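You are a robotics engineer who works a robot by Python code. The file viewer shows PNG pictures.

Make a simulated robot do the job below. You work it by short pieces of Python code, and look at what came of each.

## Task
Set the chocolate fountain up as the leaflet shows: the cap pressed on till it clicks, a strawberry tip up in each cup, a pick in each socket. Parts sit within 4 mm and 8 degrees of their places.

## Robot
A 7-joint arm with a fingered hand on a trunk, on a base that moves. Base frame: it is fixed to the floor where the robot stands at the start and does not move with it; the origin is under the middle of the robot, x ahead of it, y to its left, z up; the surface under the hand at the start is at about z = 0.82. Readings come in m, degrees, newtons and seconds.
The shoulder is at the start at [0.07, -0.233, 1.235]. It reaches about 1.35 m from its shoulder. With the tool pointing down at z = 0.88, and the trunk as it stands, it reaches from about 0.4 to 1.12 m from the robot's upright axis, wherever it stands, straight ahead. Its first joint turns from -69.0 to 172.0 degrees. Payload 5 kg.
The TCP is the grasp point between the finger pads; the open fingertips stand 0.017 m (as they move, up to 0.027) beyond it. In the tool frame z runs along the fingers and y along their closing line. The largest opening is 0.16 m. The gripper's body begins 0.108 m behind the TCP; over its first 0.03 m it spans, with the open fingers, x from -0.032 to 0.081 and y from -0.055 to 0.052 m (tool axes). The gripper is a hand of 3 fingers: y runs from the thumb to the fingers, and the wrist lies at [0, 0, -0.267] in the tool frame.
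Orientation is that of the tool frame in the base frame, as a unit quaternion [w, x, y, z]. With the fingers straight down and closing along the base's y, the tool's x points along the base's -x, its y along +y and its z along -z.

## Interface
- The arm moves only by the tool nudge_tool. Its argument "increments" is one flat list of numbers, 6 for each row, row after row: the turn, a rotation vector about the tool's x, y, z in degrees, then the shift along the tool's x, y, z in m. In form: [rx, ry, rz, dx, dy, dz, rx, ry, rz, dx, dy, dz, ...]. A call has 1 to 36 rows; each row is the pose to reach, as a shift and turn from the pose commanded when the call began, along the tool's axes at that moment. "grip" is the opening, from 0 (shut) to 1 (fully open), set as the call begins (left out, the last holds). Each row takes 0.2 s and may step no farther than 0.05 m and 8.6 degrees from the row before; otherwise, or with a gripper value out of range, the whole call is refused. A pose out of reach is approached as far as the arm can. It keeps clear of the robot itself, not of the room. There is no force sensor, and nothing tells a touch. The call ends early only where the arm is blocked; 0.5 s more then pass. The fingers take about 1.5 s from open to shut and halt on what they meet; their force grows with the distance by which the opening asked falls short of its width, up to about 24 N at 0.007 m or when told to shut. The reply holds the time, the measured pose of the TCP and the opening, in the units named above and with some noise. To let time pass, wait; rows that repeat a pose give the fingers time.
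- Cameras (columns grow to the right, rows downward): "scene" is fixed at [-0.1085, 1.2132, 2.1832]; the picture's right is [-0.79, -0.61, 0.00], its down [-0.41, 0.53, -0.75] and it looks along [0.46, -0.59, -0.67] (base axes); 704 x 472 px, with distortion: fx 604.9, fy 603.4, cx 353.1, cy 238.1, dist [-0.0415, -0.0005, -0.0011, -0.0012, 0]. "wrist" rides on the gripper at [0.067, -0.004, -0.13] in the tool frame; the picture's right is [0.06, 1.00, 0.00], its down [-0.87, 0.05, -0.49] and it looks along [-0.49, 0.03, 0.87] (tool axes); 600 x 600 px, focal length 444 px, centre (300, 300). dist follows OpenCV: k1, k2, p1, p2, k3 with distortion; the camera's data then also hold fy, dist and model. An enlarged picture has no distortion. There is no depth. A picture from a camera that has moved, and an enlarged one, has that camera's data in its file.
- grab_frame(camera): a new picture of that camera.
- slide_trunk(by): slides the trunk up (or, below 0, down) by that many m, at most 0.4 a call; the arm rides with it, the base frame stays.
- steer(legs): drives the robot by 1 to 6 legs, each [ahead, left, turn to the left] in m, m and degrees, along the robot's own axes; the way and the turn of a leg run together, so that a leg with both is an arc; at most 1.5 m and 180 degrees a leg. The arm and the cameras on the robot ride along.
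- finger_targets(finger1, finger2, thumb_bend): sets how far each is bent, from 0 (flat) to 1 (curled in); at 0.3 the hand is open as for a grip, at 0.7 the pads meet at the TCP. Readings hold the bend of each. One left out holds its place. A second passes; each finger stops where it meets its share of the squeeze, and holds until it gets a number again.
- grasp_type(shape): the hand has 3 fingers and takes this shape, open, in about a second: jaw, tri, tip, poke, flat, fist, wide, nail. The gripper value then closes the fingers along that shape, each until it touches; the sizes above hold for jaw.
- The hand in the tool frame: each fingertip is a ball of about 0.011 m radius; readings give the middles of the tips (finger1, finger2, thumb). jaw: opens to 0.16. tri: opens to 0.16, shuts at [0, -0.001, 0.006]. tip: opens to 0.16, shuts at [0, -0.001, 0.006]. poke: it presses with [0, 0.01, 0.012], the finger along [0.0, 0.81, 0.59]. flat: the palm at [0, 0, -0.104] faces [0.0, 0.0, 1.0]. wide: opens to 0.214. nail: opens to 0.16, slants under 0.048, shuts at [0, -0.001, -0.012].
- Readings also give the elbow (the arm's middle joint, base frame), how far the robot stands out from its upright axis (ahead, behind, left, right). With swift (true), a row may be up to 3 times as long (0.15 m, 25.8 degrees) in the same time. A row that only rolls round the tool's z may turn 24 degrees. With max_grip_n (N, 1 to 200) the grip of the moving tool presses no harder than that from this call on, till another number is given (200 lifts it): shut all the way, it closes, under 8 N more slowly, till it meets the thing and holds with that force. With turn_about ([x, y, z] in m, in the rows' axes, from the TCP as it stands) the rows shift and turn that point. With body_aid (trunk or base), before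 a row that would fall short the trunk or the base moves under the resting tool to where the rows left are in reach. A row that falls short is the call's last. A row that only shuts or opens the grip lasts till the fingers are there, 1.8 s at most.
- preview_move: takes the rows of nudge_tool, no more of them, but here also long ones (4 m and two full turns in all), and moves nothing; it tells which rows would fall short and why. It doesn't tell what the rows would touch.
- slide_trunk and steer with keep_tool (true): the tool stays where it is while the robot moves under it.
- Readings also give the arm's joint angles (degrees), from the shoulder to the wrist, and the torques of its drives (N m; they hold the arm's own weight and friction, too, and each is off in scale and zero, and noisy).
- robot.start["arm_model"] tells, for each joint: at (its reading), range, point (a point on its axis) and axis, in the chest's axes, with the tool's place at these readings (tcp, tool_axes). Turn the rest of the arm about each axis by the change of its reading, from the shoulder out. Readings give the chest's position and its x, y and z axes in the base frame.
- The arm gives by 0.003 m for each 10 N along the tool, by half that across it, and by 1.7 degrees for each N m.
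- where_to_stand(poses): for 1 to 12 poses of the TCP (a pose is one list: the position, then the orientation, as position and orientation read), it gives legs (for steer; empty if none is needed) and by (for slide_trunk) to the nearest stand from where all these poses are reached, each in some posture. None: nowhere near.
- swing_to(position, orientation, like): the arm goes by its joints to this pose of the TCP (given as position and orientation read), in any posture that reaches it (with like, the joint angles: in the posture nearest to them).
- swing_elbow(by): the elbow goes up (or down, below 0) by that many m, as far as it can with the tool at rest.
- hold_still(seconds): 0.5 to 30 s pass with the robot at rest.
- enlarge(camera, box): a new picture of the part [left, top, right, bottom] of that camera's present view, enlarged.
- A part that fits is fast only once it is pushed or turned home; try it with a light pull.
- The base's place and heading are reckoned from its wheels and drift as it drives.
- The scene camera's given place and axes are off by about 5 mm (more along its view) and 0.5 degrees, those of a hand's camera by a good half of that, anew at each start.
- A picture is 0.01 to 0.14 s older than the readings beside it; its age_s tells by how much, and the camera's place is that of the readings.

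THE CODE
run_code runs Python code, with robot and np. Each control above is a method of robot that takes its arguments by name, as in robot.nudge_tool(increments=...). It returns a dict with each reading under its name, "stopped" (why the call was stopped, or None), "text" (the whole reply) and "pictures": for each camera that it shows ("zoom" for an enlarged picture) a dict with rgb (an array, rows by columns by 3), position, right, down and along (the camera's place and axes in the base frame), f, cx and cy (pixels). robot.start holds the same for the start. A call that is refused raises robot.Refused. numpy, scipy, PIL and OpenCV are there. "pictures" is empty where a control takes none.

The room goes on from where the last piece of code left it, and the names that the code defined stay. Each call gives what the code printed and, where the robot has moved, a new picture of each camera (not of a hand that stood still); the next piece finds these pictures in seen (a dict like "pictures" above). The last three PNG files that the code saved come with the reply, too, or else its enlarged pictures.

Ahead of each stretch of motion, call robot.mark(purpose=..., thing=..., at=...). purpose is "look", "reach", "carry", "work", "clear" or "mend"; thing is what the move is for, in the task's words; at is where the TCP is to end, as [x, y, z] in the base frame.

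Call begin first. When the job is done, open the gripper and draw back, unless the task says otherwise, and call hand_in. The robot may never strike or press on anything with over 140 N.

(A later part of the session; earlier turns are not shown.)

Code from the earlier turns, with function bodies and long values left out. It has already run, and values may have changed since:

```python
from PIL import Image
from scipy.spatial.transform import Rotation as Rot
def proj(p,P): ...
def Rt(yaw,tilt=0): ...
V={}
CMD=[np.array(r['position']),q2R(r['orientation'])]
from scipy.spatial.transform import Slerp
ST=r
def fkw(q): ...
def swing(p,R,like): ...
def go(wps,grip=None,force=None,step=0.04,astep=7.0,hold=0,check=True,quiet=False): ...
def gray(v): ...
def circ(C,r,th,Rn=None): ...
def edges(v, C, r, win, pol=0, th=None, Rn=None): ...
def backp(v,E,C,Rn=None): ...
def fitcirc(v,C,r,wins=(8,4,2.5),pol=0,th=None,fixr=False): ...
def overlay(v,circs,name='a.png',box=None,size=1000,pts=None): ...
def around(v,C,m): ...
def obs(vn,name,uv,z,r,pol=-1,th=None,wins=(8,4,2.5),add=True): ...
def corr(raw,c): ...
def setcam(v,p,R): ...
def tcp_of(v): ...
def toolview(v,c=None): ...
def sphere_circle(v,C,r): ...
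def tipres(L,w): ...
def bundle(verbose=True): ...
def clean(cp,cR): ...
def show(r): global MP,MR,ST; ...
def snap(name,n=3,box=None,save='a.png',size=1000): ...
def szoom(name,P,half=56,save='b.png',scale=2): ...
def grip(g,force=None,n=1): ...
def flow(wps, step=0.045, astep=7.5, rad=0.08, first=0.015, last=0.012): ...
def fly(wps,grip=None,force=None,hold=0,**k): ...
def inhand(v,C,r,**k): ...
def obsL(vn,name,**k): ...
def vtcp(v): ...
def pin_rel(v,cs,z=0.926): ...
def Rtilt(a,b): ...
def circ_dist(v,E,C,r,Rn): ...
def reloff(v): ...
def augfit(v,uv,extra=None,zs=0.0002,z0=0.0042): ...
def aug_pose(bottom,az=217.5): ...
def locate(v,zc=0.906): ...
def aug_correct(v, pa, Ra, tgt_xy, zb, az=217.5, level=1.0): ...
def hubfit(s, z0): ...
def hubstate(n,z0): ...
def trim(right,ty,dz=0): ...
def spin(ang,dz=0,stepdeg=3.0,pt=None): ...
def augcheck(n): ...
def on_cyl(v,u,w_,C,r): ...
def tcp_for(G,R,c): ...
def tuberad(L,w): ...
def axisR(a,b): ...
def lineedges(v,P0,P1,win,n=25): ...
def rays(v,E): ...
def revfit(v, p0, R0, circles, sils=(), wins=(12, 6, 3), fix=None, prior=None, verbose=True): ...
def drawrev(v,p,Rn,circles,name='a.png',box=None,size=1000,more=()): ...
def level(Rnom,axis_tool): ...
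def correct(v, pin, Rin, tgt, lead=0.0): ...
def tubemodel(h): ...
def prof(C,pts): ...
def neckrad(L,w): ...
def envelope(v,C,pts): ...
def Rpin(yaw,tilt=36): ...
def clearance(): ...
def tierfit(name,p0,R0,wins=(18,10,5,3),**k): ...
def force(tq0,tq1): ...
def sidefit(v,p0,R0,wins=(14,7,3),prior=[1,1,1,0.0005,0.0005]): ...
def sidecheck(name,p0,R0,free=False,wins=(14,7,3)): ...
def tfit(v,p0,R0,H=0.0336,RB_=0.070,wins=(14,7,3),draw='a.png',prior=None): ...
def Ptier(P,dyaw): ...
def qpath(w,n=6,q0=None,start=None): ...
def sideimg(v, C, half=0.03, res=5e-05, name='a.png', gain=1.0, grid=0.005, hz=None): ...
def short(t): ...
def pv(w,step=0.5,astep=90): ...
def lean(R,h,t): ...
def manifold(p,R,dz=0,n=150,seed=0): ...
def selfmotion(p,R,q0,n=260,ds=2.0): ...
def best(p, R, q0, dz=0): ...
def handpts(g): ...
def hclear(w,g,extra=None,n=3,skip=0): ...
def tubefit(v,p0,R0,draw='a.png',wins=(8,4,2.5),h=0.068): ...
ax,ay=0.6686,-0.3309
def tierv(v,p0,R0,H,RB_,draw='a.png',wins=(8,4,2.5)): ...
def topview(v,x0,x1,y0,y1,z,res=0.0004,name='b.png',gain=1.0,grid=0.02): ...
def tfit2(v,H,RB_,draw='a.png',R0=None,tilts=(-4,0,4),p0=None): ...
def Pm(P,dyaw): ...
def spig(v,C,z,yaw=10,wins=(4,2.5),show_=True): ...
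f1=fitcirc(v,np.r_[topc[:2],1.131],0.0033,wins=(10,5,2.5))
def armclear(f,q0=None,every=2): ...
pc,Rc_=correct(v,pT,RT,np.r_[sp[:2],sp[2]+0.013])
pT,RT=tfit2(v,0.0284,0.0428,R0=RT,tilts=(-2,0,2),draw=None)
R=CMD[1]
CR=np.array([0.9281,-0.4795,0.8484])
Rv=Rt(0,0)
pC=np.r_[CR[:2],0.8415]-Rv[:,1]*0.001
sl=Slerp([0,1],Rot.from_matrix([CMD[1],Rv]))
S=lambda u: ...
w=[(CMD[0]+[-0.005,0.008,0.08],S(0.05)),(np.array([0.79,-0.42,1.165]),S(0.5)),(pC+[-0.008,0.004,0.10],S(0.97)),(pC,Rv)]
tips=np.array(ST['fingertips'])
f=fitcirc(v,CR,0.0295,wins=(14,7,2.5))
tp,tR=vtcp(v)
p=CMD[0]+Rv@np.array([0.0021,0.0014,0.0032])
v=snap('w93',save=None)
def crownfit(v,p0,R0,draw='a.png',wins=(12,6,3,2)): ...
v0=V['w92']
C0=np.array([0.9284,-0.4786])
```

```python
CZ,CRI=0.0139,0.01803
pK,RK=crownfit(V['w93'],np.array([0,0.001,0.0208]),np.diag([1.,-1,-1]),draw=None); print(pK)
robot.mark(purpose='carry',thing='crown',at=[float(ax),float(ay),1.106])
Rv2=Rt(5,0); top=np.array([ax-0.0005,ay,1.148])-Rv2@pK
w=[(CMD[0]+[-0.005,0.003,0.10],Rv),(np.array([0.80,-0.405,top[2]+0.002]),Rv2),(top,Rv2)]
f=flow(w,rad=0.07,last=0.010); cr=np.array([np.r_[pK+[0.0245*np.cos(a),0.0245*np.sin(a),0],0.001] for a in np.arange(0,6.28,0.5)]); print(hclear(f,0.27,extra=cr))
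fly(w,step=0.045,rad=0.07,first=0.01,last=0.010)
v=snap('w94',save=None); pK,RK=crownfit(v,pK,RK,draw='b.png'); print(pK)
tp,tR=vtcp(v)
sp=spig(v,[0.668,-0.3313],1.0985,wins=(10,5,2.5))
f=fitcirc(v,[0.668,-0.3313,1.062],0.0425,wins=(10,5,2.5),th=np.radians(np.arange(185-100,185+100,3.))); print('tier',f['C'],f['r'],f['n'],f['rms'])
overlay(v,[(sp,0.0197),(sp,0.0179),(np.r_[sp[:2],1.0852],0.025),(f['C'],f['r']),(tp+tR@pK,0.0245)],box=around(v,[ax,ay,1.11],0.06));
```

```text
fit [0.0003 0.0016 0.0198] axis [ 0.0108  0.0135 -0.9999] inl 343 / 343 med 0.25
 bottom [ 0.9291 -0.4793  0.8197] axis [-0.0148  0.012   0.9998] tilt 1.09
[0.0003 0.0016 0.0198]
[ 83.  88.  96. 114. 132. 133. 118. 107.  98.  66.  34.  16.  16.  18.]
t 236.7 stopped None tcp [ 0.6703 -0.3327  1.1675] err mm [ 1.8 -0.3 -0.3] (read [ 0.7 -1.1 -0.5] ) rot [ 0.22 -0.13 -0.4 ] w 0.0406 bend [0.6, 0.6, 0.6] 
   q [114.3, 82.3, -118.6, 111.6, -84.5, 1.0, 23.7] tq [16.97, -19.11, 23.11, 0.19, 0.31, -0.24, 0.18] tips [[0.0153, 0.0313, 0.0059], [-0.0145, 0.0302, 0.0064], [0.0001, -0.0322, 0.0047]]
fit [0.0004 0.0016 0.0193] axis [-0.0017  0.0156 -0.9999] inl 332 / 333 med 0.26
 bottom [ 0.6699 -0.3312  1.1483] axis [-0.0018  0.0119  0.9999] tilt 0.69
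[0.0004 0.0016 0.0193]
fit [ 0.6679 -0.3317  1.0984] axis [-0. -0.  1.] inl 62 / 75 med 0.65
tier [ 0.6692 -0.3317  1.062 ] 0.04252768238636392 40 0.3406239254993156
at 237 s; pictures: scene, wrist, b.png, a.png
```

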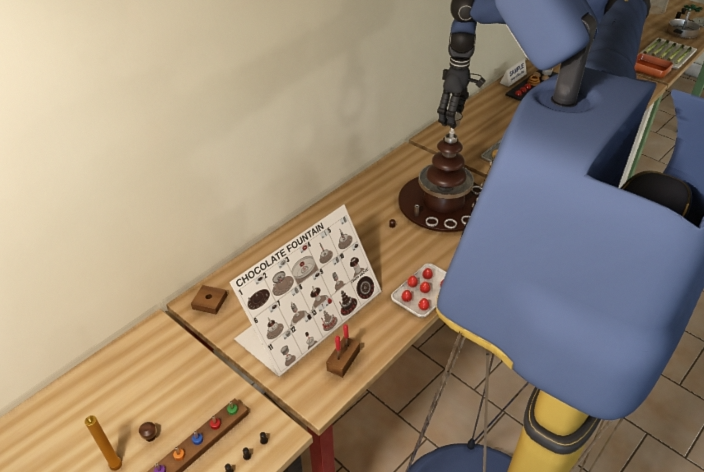

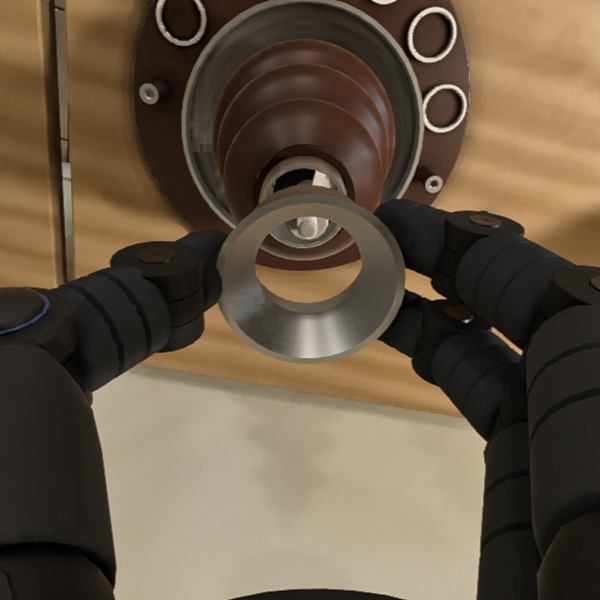

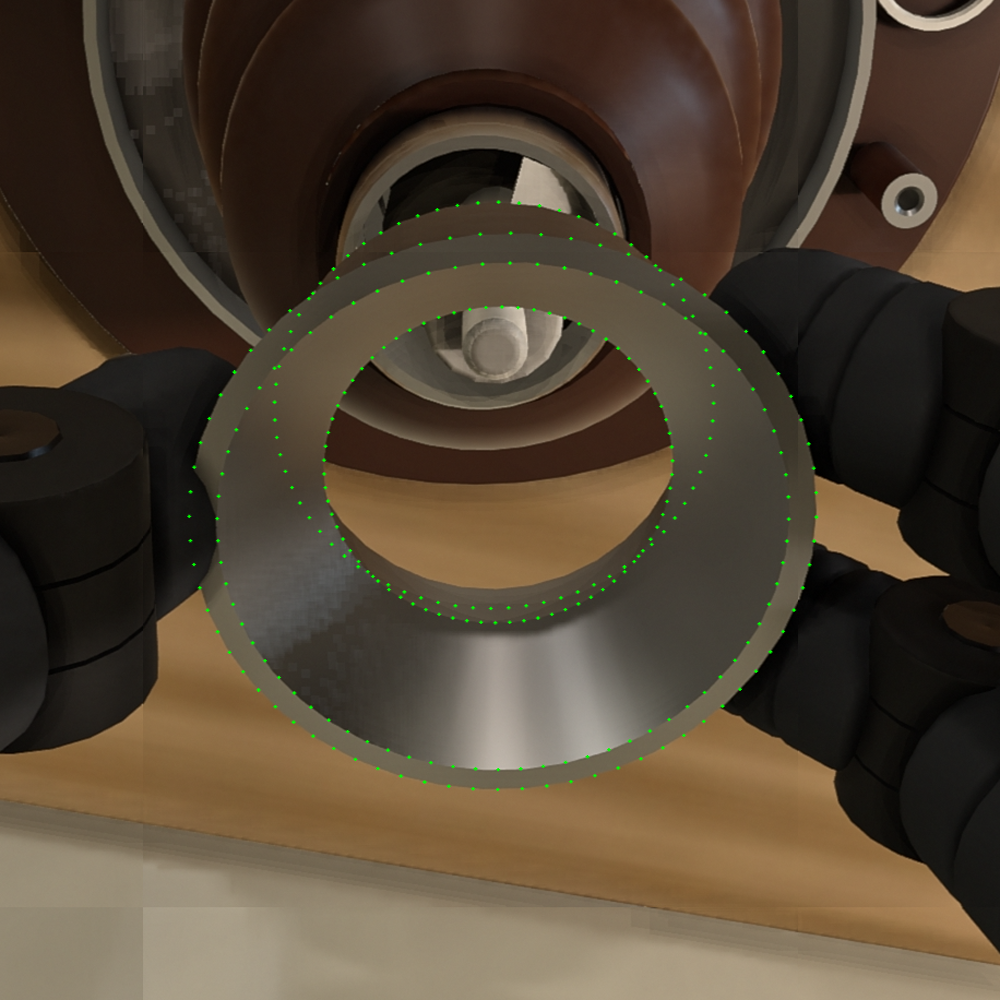

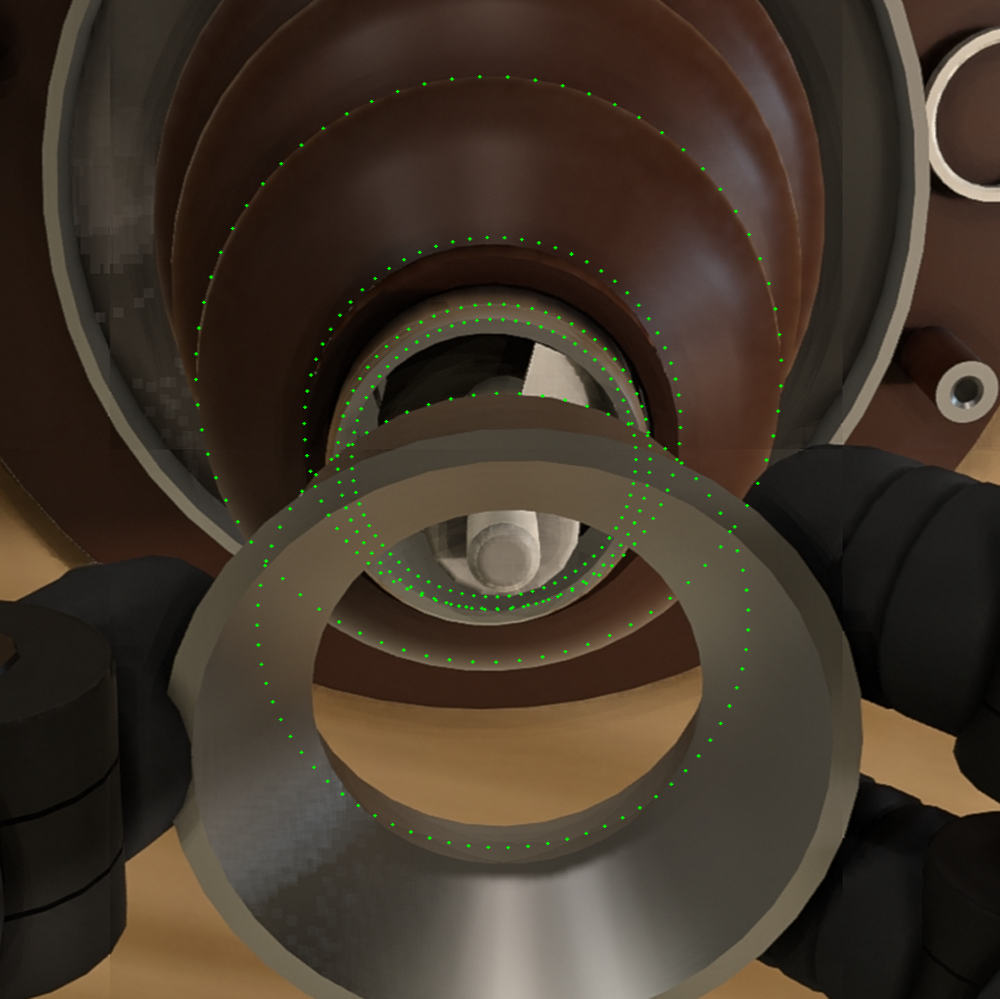

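```python
sp,_=revfit(v,np.array([0.6698,-0.3317,1.0985]),np.eye(3),[(0,0.0179,(-65,65),0),(0,0.0197,(-65,65),0),(0,0.0179,(135,225),0),(0,0.0197,(135,225),0)],[],wins=(4,2.5),prior=[1,1,1,0.0005,0.0005])
overlay(v,[(sp,0.0197),(sp,0.0179)],'b.png',box=around(v,sp,0.035),size=600)
assert np.linalg.norm(sp-[0.6695,-0.3316,1.0985])<0.002
pc,Rc_=correct(v,pK,RK,sp+[0,0,0.004])
fly([(pc,Rc_)],step=0.02,first=0.008,last=0.006); tq0=ST['joint torques']
v=snap('w95',save=None); pK,RK=crownfit(v,pK,RK,draw=None); tp,tR=vtcp(v)
f1=fitcirc(v,np.r_[sp[:2],1.131],0.0032,wins=(14,7,2.5)); print('pin',f1['C'],f1['r'],f1['n'],f1['rms'])
f=fitcirc(v,np.r_[sp[:2],1.062],0.0425,wins=(12,5,2.5),th=np.radians(np.arange(185-80,185+80,3.)),fixr=True); print('tier',f['C'],f['r'],f['n'],f['rms'])
overlay(v,[(f1['C'],f1['r']),(f['C'],f['r']),(tp+tR@pK,0.0245),(sp,0.0179)],box=around(v,[ax,ay,1.11],0.06));
```

```text
fit [ 0.6692 -0.3322  1.1006] axis [-0. -0.  1.] inl 146 / 149 med 0.47
Traceback (most recent call last):
  File "code148", line 3, in <module>
    assert np.linalg.norm(sp-[0.6695,-0.3316,1.0985])<0.002
           ^^^^^^^^^^^^^^^^^^^^^^^^^^^^^^^^^^^^^^^^^^^^^^^^
AssertionError
at 237 s; pictures: b.png
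```

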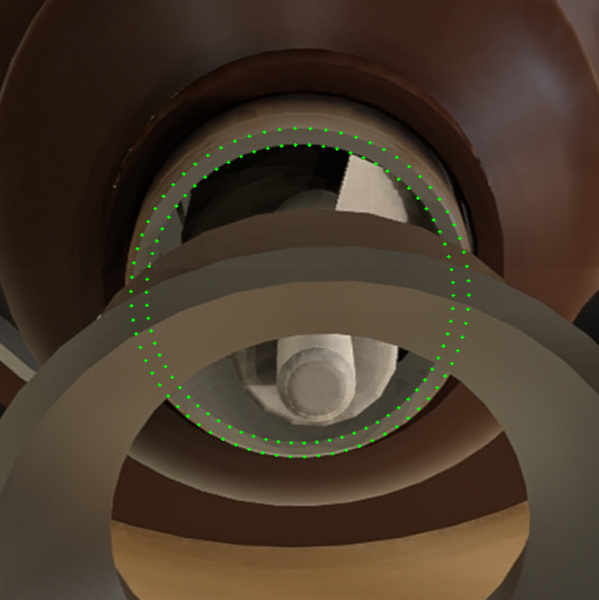

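```python
sp=np.array([0.6696,-0.3320,1.099])
pc,Rc_=correct(v,pK,RK,sp+[0,0,0.004])
fly([(pc,Rc_)],step=0.02,first=0.008,last=0.006); tq0=ST['joint torques']
v=snap('w95',save=None); pK,RK=crownfit(v,pK,RK,draw=None); tp,tR=vtcp(v)
f1=fitcirc(v,np.r_[sp[:2],1.131],0.0032,wins=(14,7,2.5)); print('pin',f1['C'],f1['r'],f1['n'],f1['rms'])
f=fitcirc(v,np.r_[sp[:2],1.062],0.0425,wins=(12,5,2.5),th=np.radians(np.arange(185-80,185+80,3.)),fixr=True); print('tier',f['C'],f['r'],f['n'],f['rms'])
overlay(v,[(f1['C'],f1['r']),(f['C'],f['r']),(tp+tR@pK,0.0245),(sp,0.0179)],box=around(v,[ax,ay,1.11],0.06));
```

```text
t 237.9 stopped None tcp [ 0.6689 -0.3341  1.1211] err mm [ 0.6 -0.6 -1.4] (read [ 0.2  0.4 -1.5] ) rot [0.13 0.14 0.09] w 0.0406 bend [0.6, 0.6, 0.6] 
   q [113.3, 81.8, -123.4, 110.5, -79.0, -0.1, 22.4] tq [18.15, -17.68, 22.93, 0.97, 0.51, -0.27, 0.23] tips [[0.0153, 0.0313, 0.0059], [-0.0145, 0.0302, 0.0064], [0.0001, -0.0322, 0.0047]]
fit [0.0004 0.0016 0.0193] axis [-0.0016  0.0154 -0.9999] inl 334 / 335 med 0.25
 bottom [ 0.6683 -0.3323  1.1019] axis [0.0045 0.0012 1.    ] tilt 0.27
pin [ 0.668  -0.3318  1.131 ] 0.0031921775068185854 60 0.5735197880384115
tier [ 0.6687 -0.3326  1.062 ] 0.0425 32 0.4797157416798744
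at 238 s; pictures: scene, wrist, a.png
```

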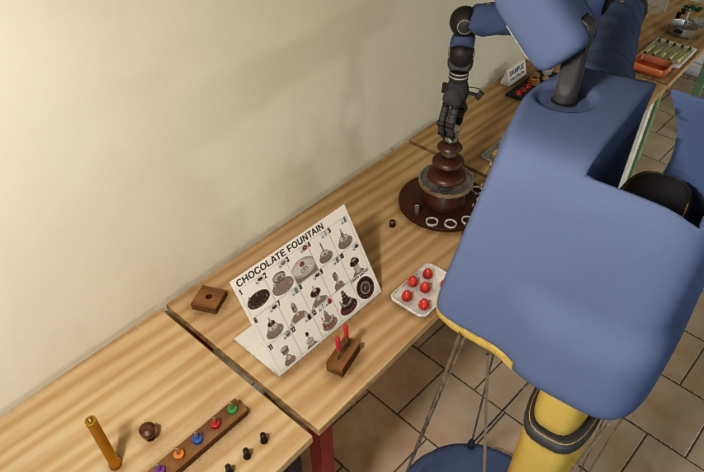

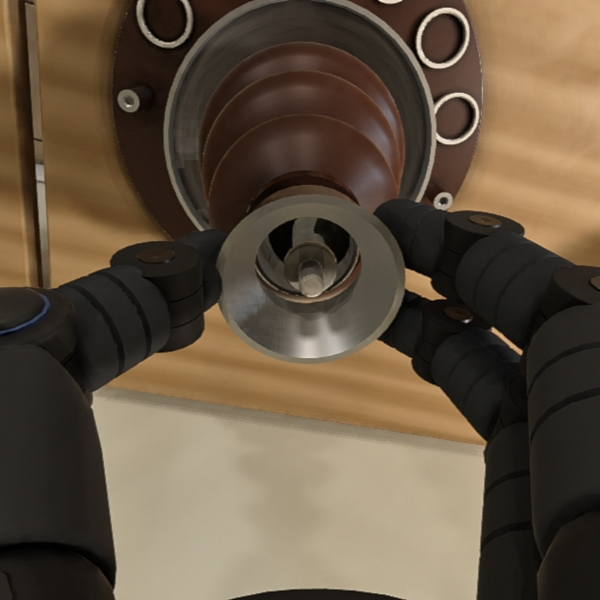

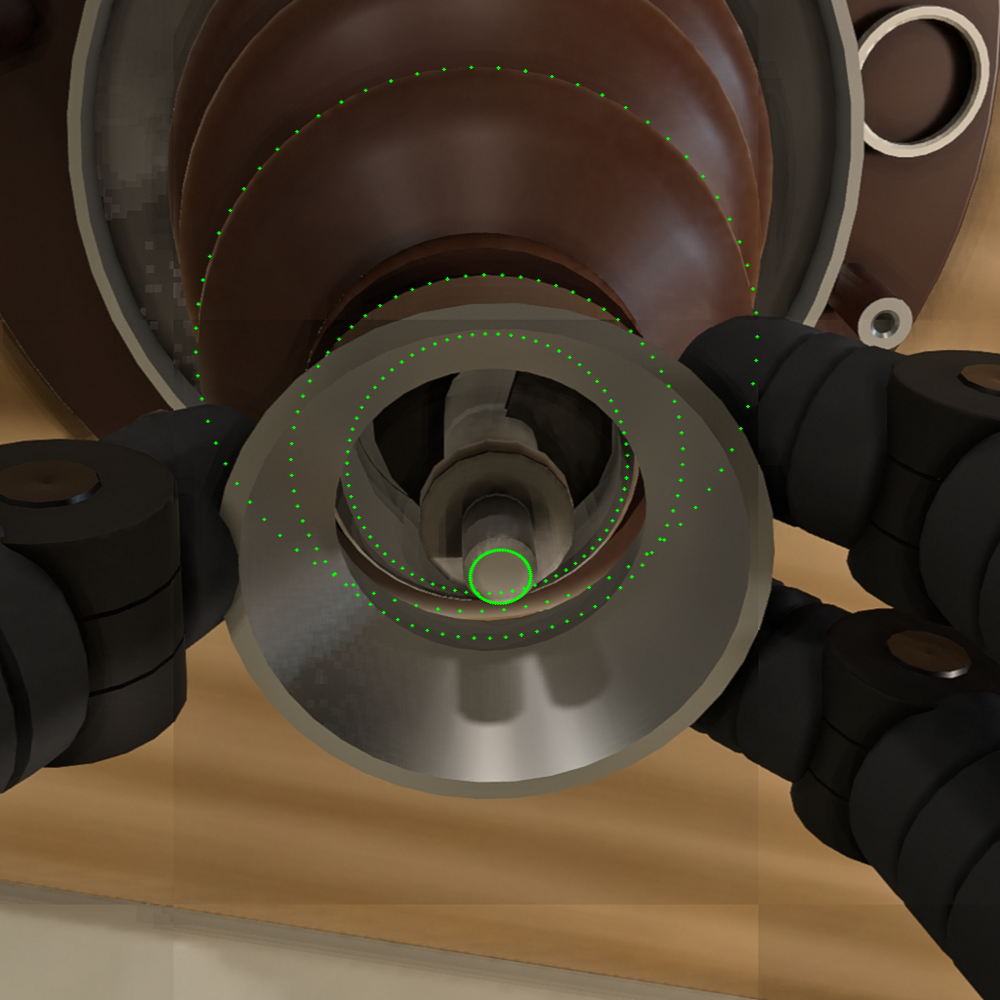

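```python
p=CMD[0]+[0.0005,-0.0004,0]; R=CMD[1]
go([(p+[0,0,-0.001],R),(p+[0,0,-0.007],R,0.002),(p+[0,0,-0.0146],R,0.004),(p+[0,0,-0.017],R,0.0012)])
v=snap('w96',save=None); pK2,RK2=crownfit(v,pK,RK,draw='a.png'); print(pK2)
s=szoom('s96',[ax,ay,1.07],half=36)
```

```text
t 239.9 stopped None tcp [ 0.6692 -0.3333  1.1055] err mm [0.3 0.7 0. ] (read [ 1.7 -0.4 -0.2] ) rot [ 0.16 -0.02  0.06] w 0.0406 bend [0.6, 0.6, 0.6] 
   q [111.5, 81.4, -123.8, 109.8, -77.0, -0.8, 22.1] tq [17.65, -16.46, 22.27, 1.3, 0.44, -0.29, 0.24] tips [[0.0153, 0.0313, 0.0059], [-0.0145, 0.0302, 0.0064], [0.0001, -0.0322, 0.0047]]
fit [0.0004 0.0016 0.0193] axis [-0.0016  0.0149 -0.9999] inl 307 / 310 med 0.27
 bottom [ 0.6686 -0.3315  1.0862] axis [0.0018 0.0003 1.    ] tilt 0.11
[0.0004 0.0016 0.0193]
at 240 s; pictures: scene, wrist, a.png, b.png
```

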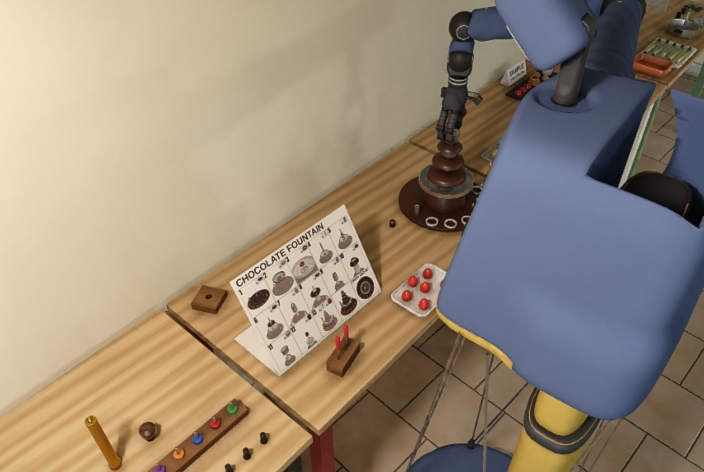

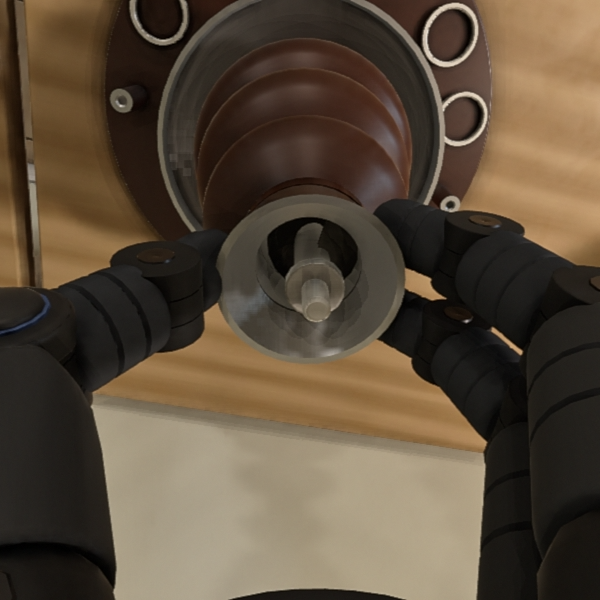

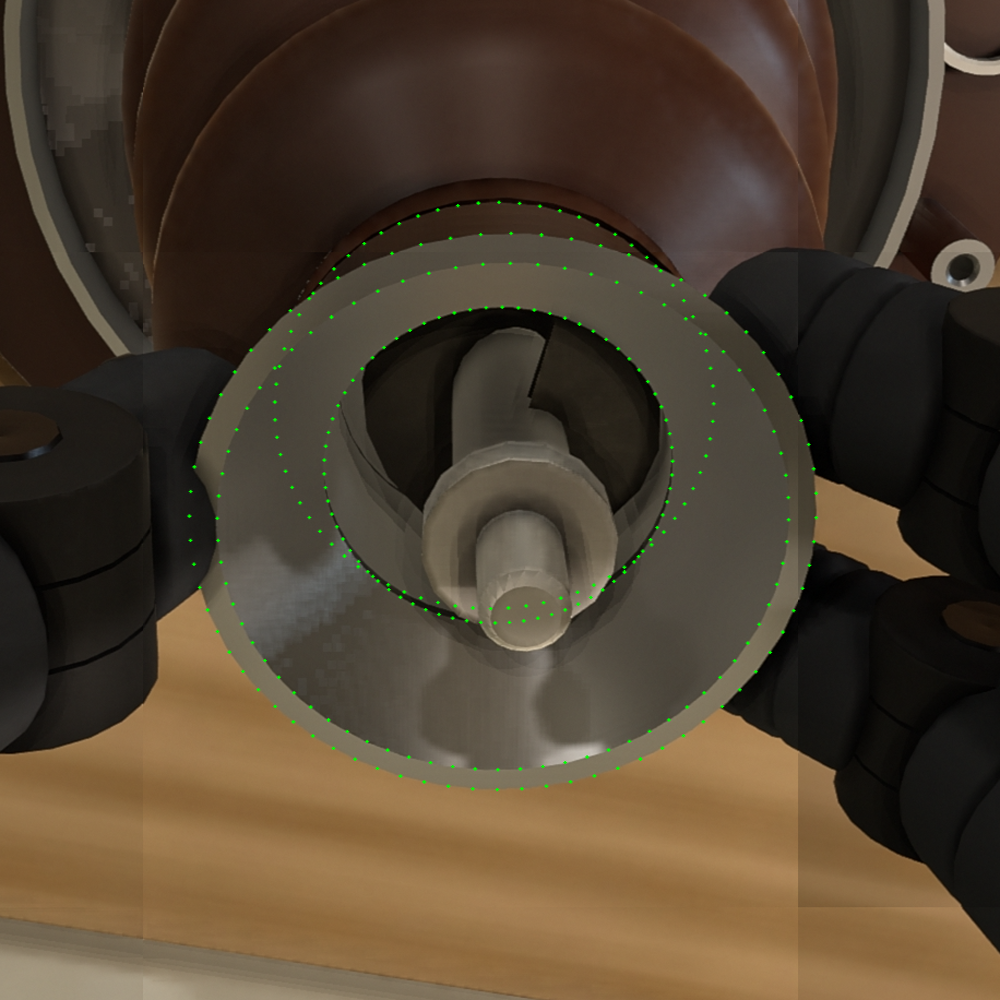

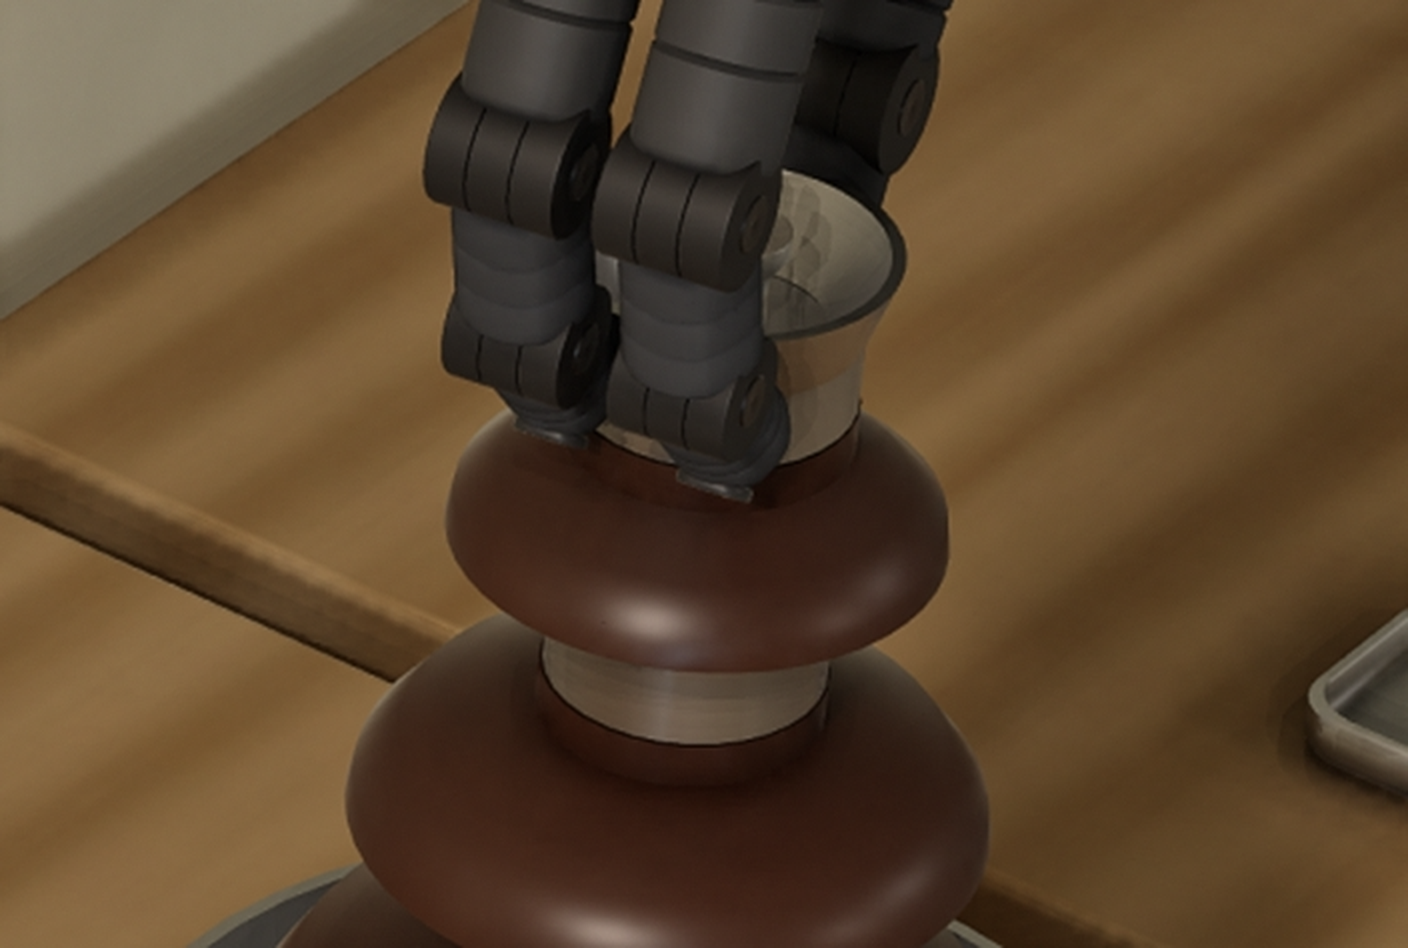

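```python
s=szoom('s97',[0.742,-0.118,0.832],half=14,save='a.png',scale=1.3)
z=robot.enlarge(camera='scene',box=[265,275,385,375])['pictures']['zoom']; Image.fromarray(z['rgb']).resize((1400,int(1400*z['rgb'].shape[0]/z['rgb'].shape[1])),Image.LANCZOS).save('b.png')
for k,v in V.items():
    if k.startswith('w') and v['rgb'].shape[0]>1000:
        P=np.array([0.742,-0.118,0.832]); d=(P-v['position'])@v['along']
        if d>0.05:
            u=proj(v,[P])[0]
            if (u>30).all() and (u<v['rgb'].shape[0]-30).all(): print(k,u.round(0),round(d,3),v['position'].round(2))
```

```text
w1 [1323.  630.] 0.463 [ 0.6  -0.27  1.28]
w2 [743. 249.] 0.422 [ 0.7  -0.08  1.3 ]
w11 [1706.  791.] 0.361 [ 0.58 -0.33  1.16]
w12 [1057. 1675.] 0.355 [ 0.39 -0.15  1.04]
w26 [1087. 1086.] 0.522 [ 0.62 -0.38  1.28]
w27 [1100. 1041.] 0.517 [ 0.62 -0.38  1.28]
w28 [1114. 1148.] 0.513 [ 0.62 -0.38  1.27]
w29 [1112. 1160.] 0.509 [ 0.62 -0.38  1.27]
w30 [1116. 1161.] 0.512 [ 0.62 -0.38  1.27]
w31 [1129. 1151.] 0.511 [ 0.62 -0.38  1.27]
w32 [1129. 1151.] 0.511 [ 0.62 -0.38  1.27]
w33 [1128. 1166.] 0.51 [ 0.62 -0.38  1.27]
w41 [865. 299.] 0.514 [ 0.64 -0.46  1.27]
w42 [856. 521.] 0.471 [ 0.64 -0.46  1.17]
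w43 [830. 838.] 0.412 [ 0.64 -0.45  1.05]
w44 [838. 899.] 0.403 [ 0.64 -0.45  1.03]
w45 [848. 734.] 0.516 [ 0.62 -0.52  1.14]
w65 [1362.  677.] 0.537 [ 0.61 -0.35  1.34]
w66 [1436.  763.] 0.464 [ 0.61 -0.35  1.26]
w67 [1532.  847.] 0.406 [ 0.61 -0.35  1.19]
w68 [1552.  883.] 0.389 [ 0.61 -0.35  1.17]
w82 [1378.  685.] 0.534 [ 0.6  -0.35  1.34]
w83 [1449.  761.] 0.462 [ 0.61 -0.35  1.25]
w84 [1483.  793.] 0.436 [ 0.61 -0.35  1.23]
w94 [1451.  663.] 0.489 [ 0.61 -0.34  1.3 ]
w95 [1487.  721.] 0.452 [ 0.61 -0.35  1.25]
w96 [1505.  736.] 0.438 [ 0.61 -0.35  1.24]
at 240 s; pictures: a.png, b.png
```

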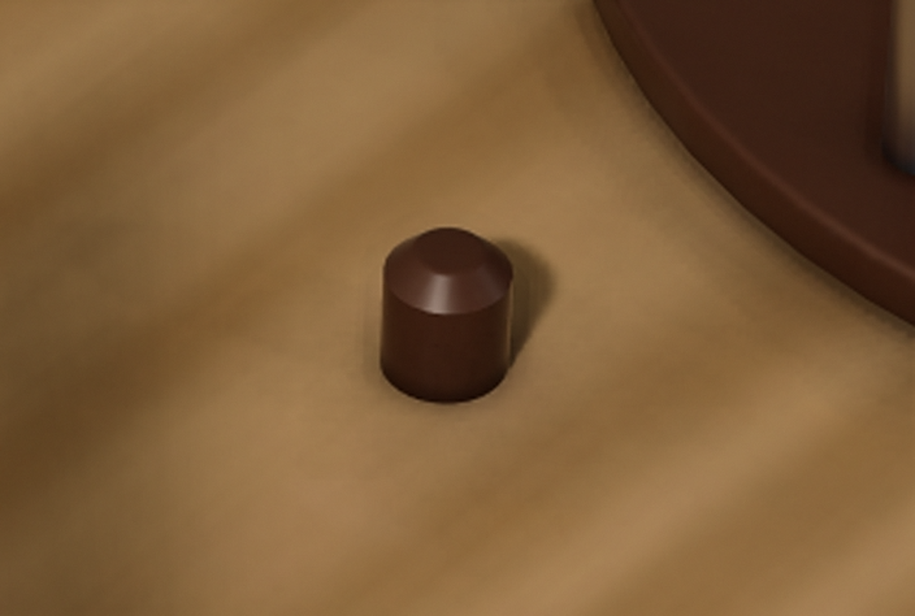

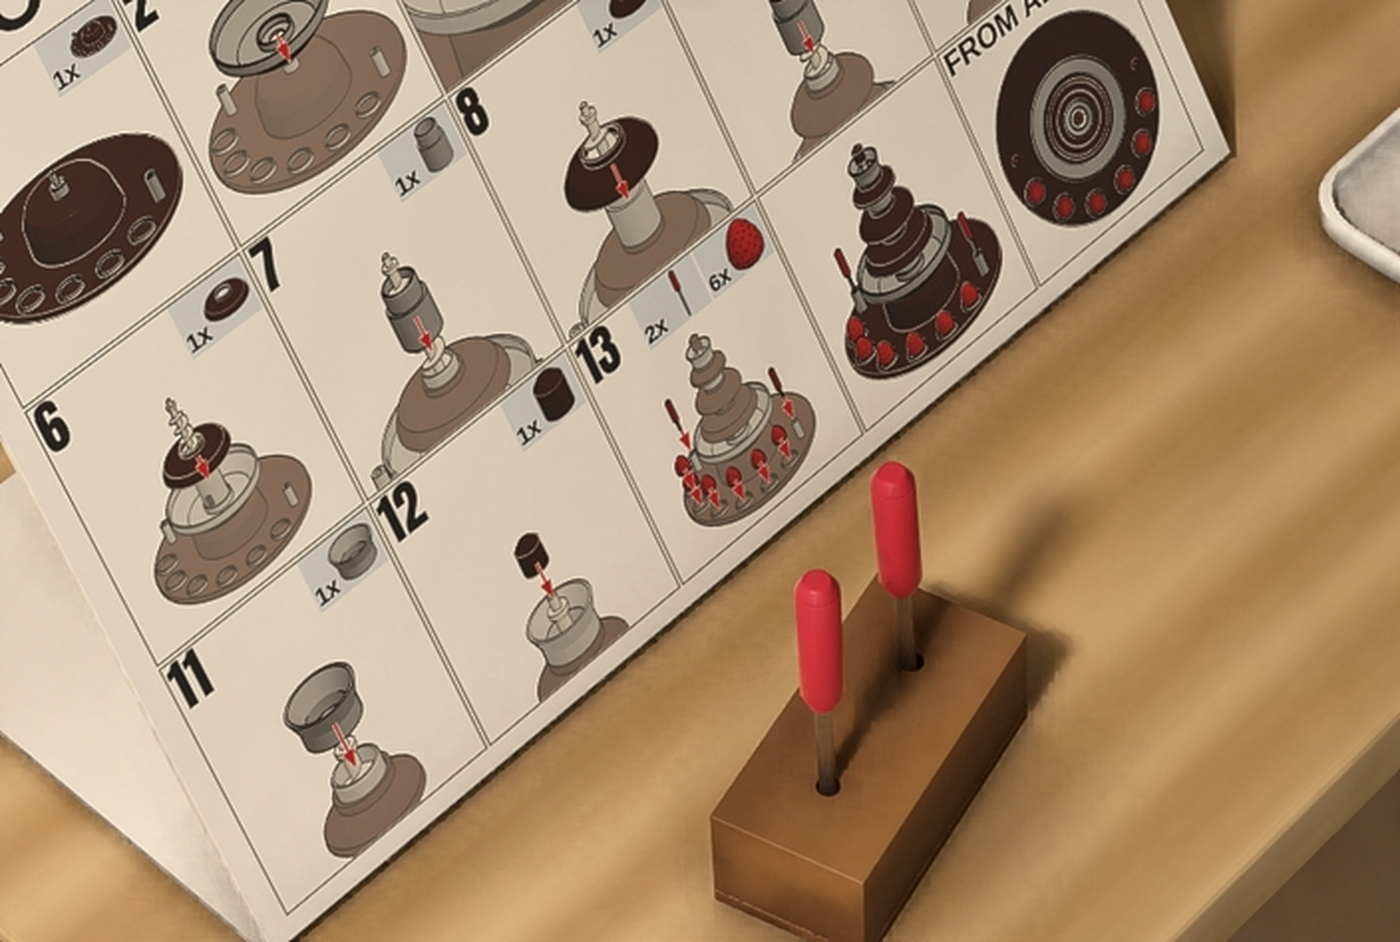

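```python
TOWER=[(0.17,0.832),(0.10,0.926),(0.075,0.955),(0.062,0.965),(0.056,1.012),(0.043,1.067),(0.030,1.114),(0.009,1.131)]; OBST=[(0.70,-0.199,0.008,0.874),(0.659,-0.468,0.008,0.874)]
s=V['s97']; cp,_=revfit(s,np.array([0.742,-0.118,0.82]),np.eye(3),[(0,0.011,(-70,70),0),(0.021,0.011,'all',0)],[(0.003,0.018,0.011)],wins=(20,10,4),prior=[1,1,0.0001,0.0005,0.0005])
drawrev(s,cp,np.eye(3),[(0,0.011),(0.021,0.011),(0.026,0.005)],'b.png',box=around(s,cp+[0,0,0.012],0.03),size=600)
Rv=Rt(5,0); pc_=np.r_[cp[:2],0.8375]-Rv[:,1]*0.004
robot.mark(purpose='clear',thing='crown',at=[float(ax),float(ay),1.165])
go([(CMD[0],CMD[1])],grip=0.46,force=10,hold=2)
assert ST['width']>0.058
robot.mark(purpose='reach',thing='cap',at=list(map(float,pc_)))
w=[(CMD[0]+[0,0,0.066],Rv),(np.array([0.725,-0.17,1.14]),Rv),(pc_+[0,0,0.16],Rv),(pc_+[0,0,0.022],Rv)]
f=flow(w,rad=0.045,first=0.012,last=0.008); print(hclear(f,0.46))
k=next(i for i,x in enumerate(f) if x[0][1]>-0.25)+1
go(f[:k],astep=8.5) if False else None
fly(w,rad=0.045,first=0.012,last=0.008)
v=snap('w98',save=None); tp,tR=vtcp(v)
overlay(v,[(cp,0.011),(cp+[0,0,0.021],0.011),(cp+[0,0,0.026],0.005)],box=around(v,cp+[0,0,0.015],0.03));
```

```text
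fit [ 0.7427 -0.116   0.82  ] axis [0.0001 0.0002 1.    ] inl 142 / 212 med 0.76
t 241.6 stopped None tcp [ 0.6692 -0.3333  1.1057] err mm [0.3 0.6 0.2] (read [ 1.7 -0.4  0. ] ) rot [ 0.15 -0.04  0.06] w 0.0726 bend [0.52, 0.52, 0.52] 
   q [111.5, 81.4, -123.8, 109.8, -77.0, -0.8, 22.1] tq [17.74, -16.53, 22.41, 0.87, 0.32, -0.22, 0.17] tips [[0.0143, 0.0472, 0.0065], [-0.0148, 0.047, 0.0076], [0.0, -0.0493, 0.0062]]
[ 6. 10. 19. 17. 31. 58. 80. 90. 95. 77. 55. 39. 23. 13.]
t 244.8 stopped None tcp [ 0.7432 -0.1192  0.8581] err mm [ 0.1  0.7 -1.4] (read [-0.1  0.6 -0.4] ) rot [0.2  0.17 0.15] w 0.0731 bend [0.52, 0.52, 0.52] 
   q [83.5, 54.0, -122.9, 101.5, -53.1, -11.0, 39.8] tq [33.47, 5.71, 19.26, 3.54, 0.42, -0.27, 0.16] tips [[0.0143, 0.0472, 0.0065], [-0.0148, 0.047, 0.0076], [0.0, -0.0493, 0.0062]]
at 245 s; pictures: scene, wrist, b.png, a.png
```

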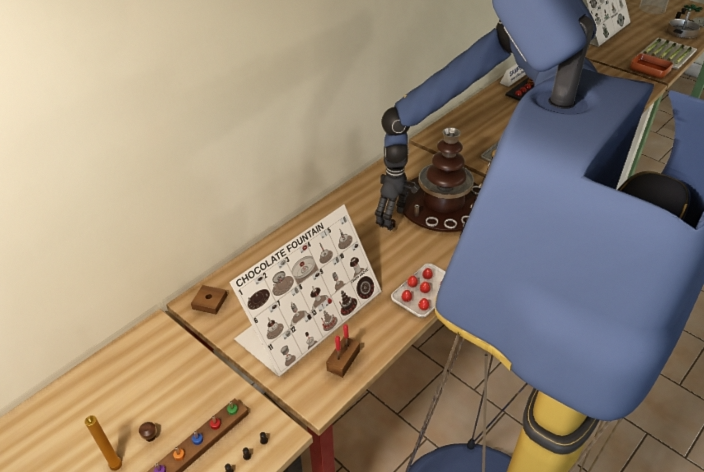

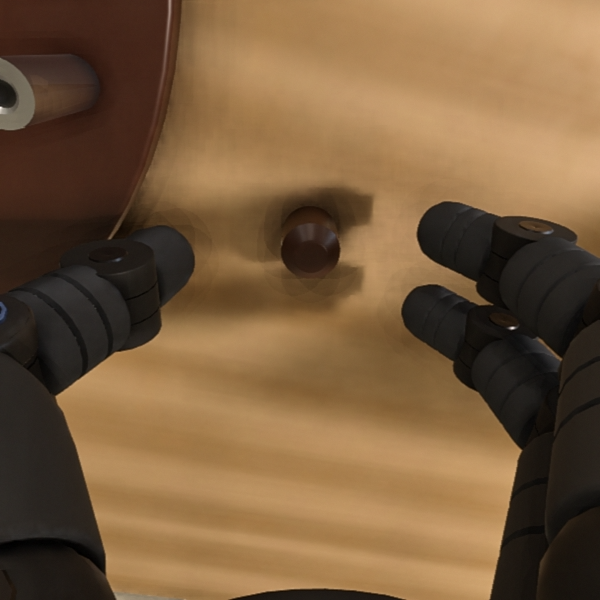

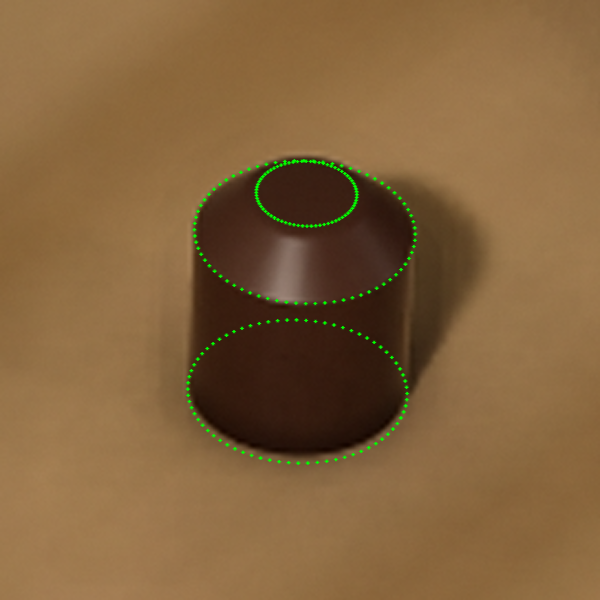

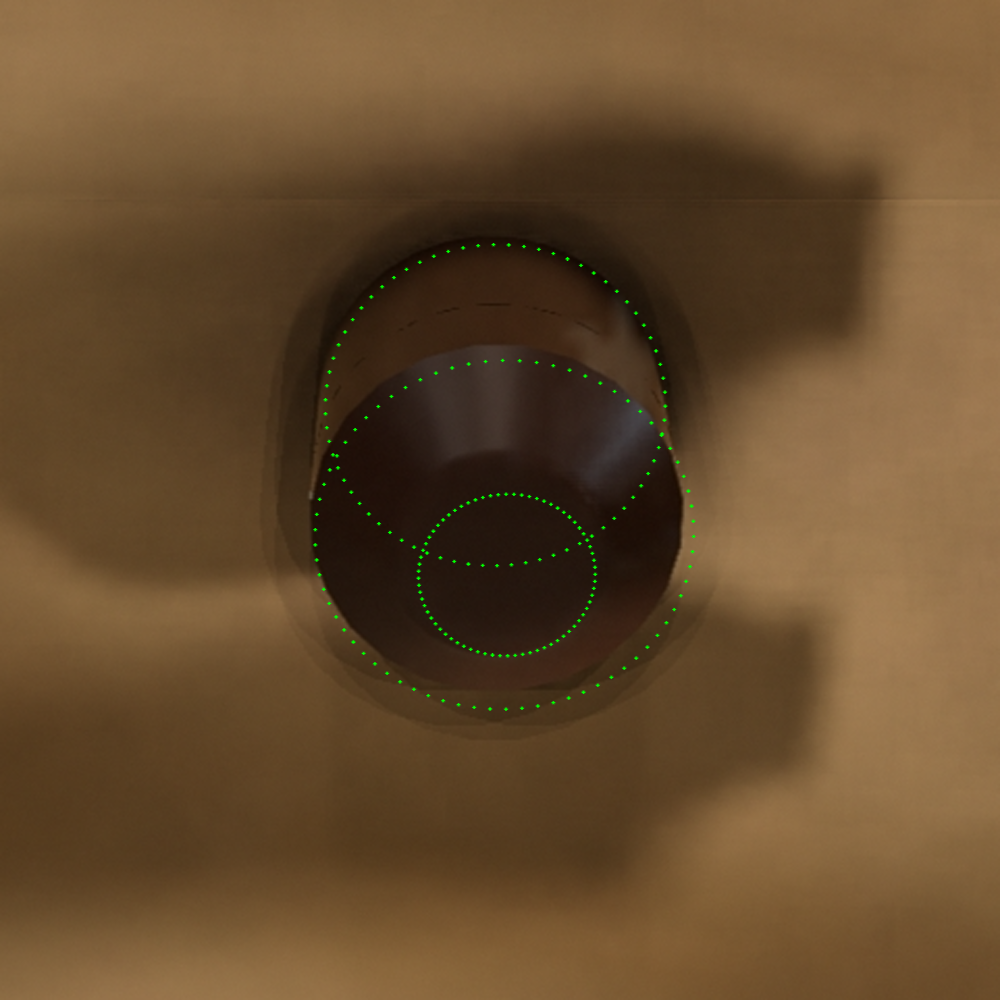

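```python
v=snap('w98z',n=1,box=[260,190,360,290],save=None); print(v['rgb'].shape,v['f'])
v=V['w98z']; v['rgb0']=v['rgb']; v['rgb']=np.clip(v['rgb']*2.2,0,255).astype(np.uint8); tp,tR=vtcp(v)
for z in (0.838,0.8395,0.841):
    g=fitcirc(v,[0.742,-0.1165,z],0.011,wins=(14,7,3)); print('shoulder',z,g['C'],g['r'],g['n'],g['rms'])
th=np.radians(np.arange(185-70,185+70,3.))
g=fitcirc(v,[0.742,-0.1165,0.8395],0.011,wins=(14,7,3))
for z in (0.818,0.819,0.82):
    b=fitcirc(v,np.r_[g['C'][:2],z],g['r'],wins=(8,4,3),th=th,fixr=True); print('foot',z,b['C'],b['n'],b['rms'])
for z in (0.843,0.844,0.845):
    t=fitcirc(v,np.r_[g['C'][:2],z],0.006,wins=(14,7,3)); print('top',z,t['C'],t['r'],t['n'],t['rms'])
overlay(v,[(g['C'],g['r']),(b['C'],b['r']),(t['C'],t['r'])],size=900);
print(tR.T@(g['C']-tp))
```

```text
(600, 600, 3) 2666.3999999999996
shoulder 0.838 [ 0.7429 -0.1163  0.838 ] 0.011026402331590749 76 0.47605375231042846
shoulder 0.8395 [ 0.7423 -0.1165  0.8395] 0.01091808217390621 76 0.4642433770755333
shoulder 0.841 [ 0.7417 -0.1166  0.841 ] 0.01080742000263077 75 0.4690327100255793
foot 0.818 [ 0.7427 -0.1164  0.818 ] 37 0.39965465669981015
foot 0.819 [ 0.7424 -0.1164  0.819 ] 35 0.3216616209288464
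foot 0.82 [ 0.7421 -0.1165  0.82  ] 35 0.32092170387457813
top 0.843 [ 0.7427 -0.1164  0.843 ] 0.006465405044949586 42 0.5833468989273958
top 0.844 [ 0.7423 -0.1165  0.844 ] 0.00642154499803395 42 0.5804080820982508
top 0.845 [ 0.7419 -0.1165  0.845 ] 0.0063739795805997125 41 0.5440069558647841
[0.0006 0.0028 0.0186]
at 245 s; pictures: a.png
```

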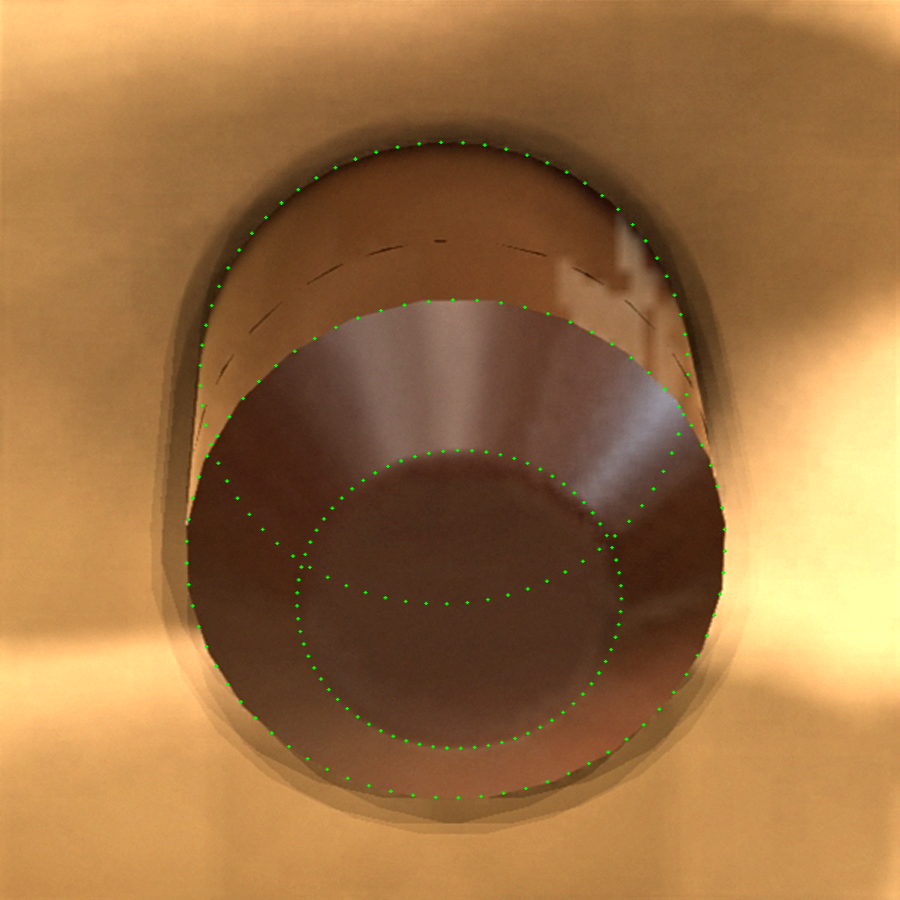

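```python
p=CMD[0]+Rv@np.array([0.0006,-0.0012,0.0190])
go([(p+[0,0,0.004],Rv,0.008),(p,Rv,0.003)],grip=0.22,force=22)
go([(p,Rv)],grip=0,hold=4)
def capfit(name,p0,R0,draw='a.png',wins=(20,10,5,3),fixtilt=False):
    v=snap(name,n=1,box=[262,212,362,312],save=None); v['rgb']=np.clip(v['rgb']*2.0,0,255).astype(np.uint8)
    tv=toolview(v); tp,tR=vtcp(v)
    cs=[(0.020,0.011,'all',0),(0.0245,0.0064,(-80,80),0),(0,0.011,(-60,60),0)]
    p,Rn=revfit(tv,p0,R0,cs,[],wins=wins,prior=[1,1,1,0.0005,0.0005] if fixtilt else None)
    a=tR@Rn[:,2]; print(' foot',tp+tR@p,'axis',a,'tilt',np.degrees(np.arccos(a[2])).round(2))
    if draw: drawrev(tv,p,Rn,[c[:2] for c in cs],draw,size=900)
    return p,Rn
pQ,RQ=capfit('w99',np.array([0,0.004,0.0195]),np.diag([1.,-1,-1]))
```

```text
t 246.0 stopped None tcp [ 0.7433 -0.1219  0.8389] err mm [ 0.7 -0.6 -1.6] (read [ 0.5  0.4 -1.5] ) rot [0.17 0.12 0.11] w 0.0345 bend [0.62, 0.62, 0.62] 
   q [81.7, 53.4, -122.8, 99.9, -51.6, -11.3, 38.8] tq [33.46, 6.44, 18.42, 3.59, 0.45, -0.32, 0.21] tips [[0.0153, 0.0272, 0.0051], [-0.0152, 0.0267, 0.0057], [-0.0001, -0.0259, 0.0043]]
t 248.3 stopped None tcp [ 0.7431 -0.122   0.839 ] err mm [ 0.6 -0.7 -1.5] (read [ 0.3  0.3 -1.5] ) rot [0.17 0.12 0.11] w 0.013 bend [0.67, 0.69, 0.67] 
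   q [81.7, 53.4, -122.8, 99.9, -51.6, -11.3, 38.8] tq [33.79, 5.75, 18.54, 3.37, 0.36, -0.24, 0.18] tips [[0.0142, 0.0159, 0.0058], [-0.0144, 0.0132, 0.005], [0.0002, -0.0143, 0.0022]]
fit [0.0007 0.0033 0.0189] axis [ 0.0001  0.0595 -0.9982] inl 119 / 137 med 0.55
 foot [ 0.7421 -0.1187  0.8201] axis [-0.0033  0.0563  0.9984] tilt 3.23
at 248 s; pictures: scene, wrist, a.png
```

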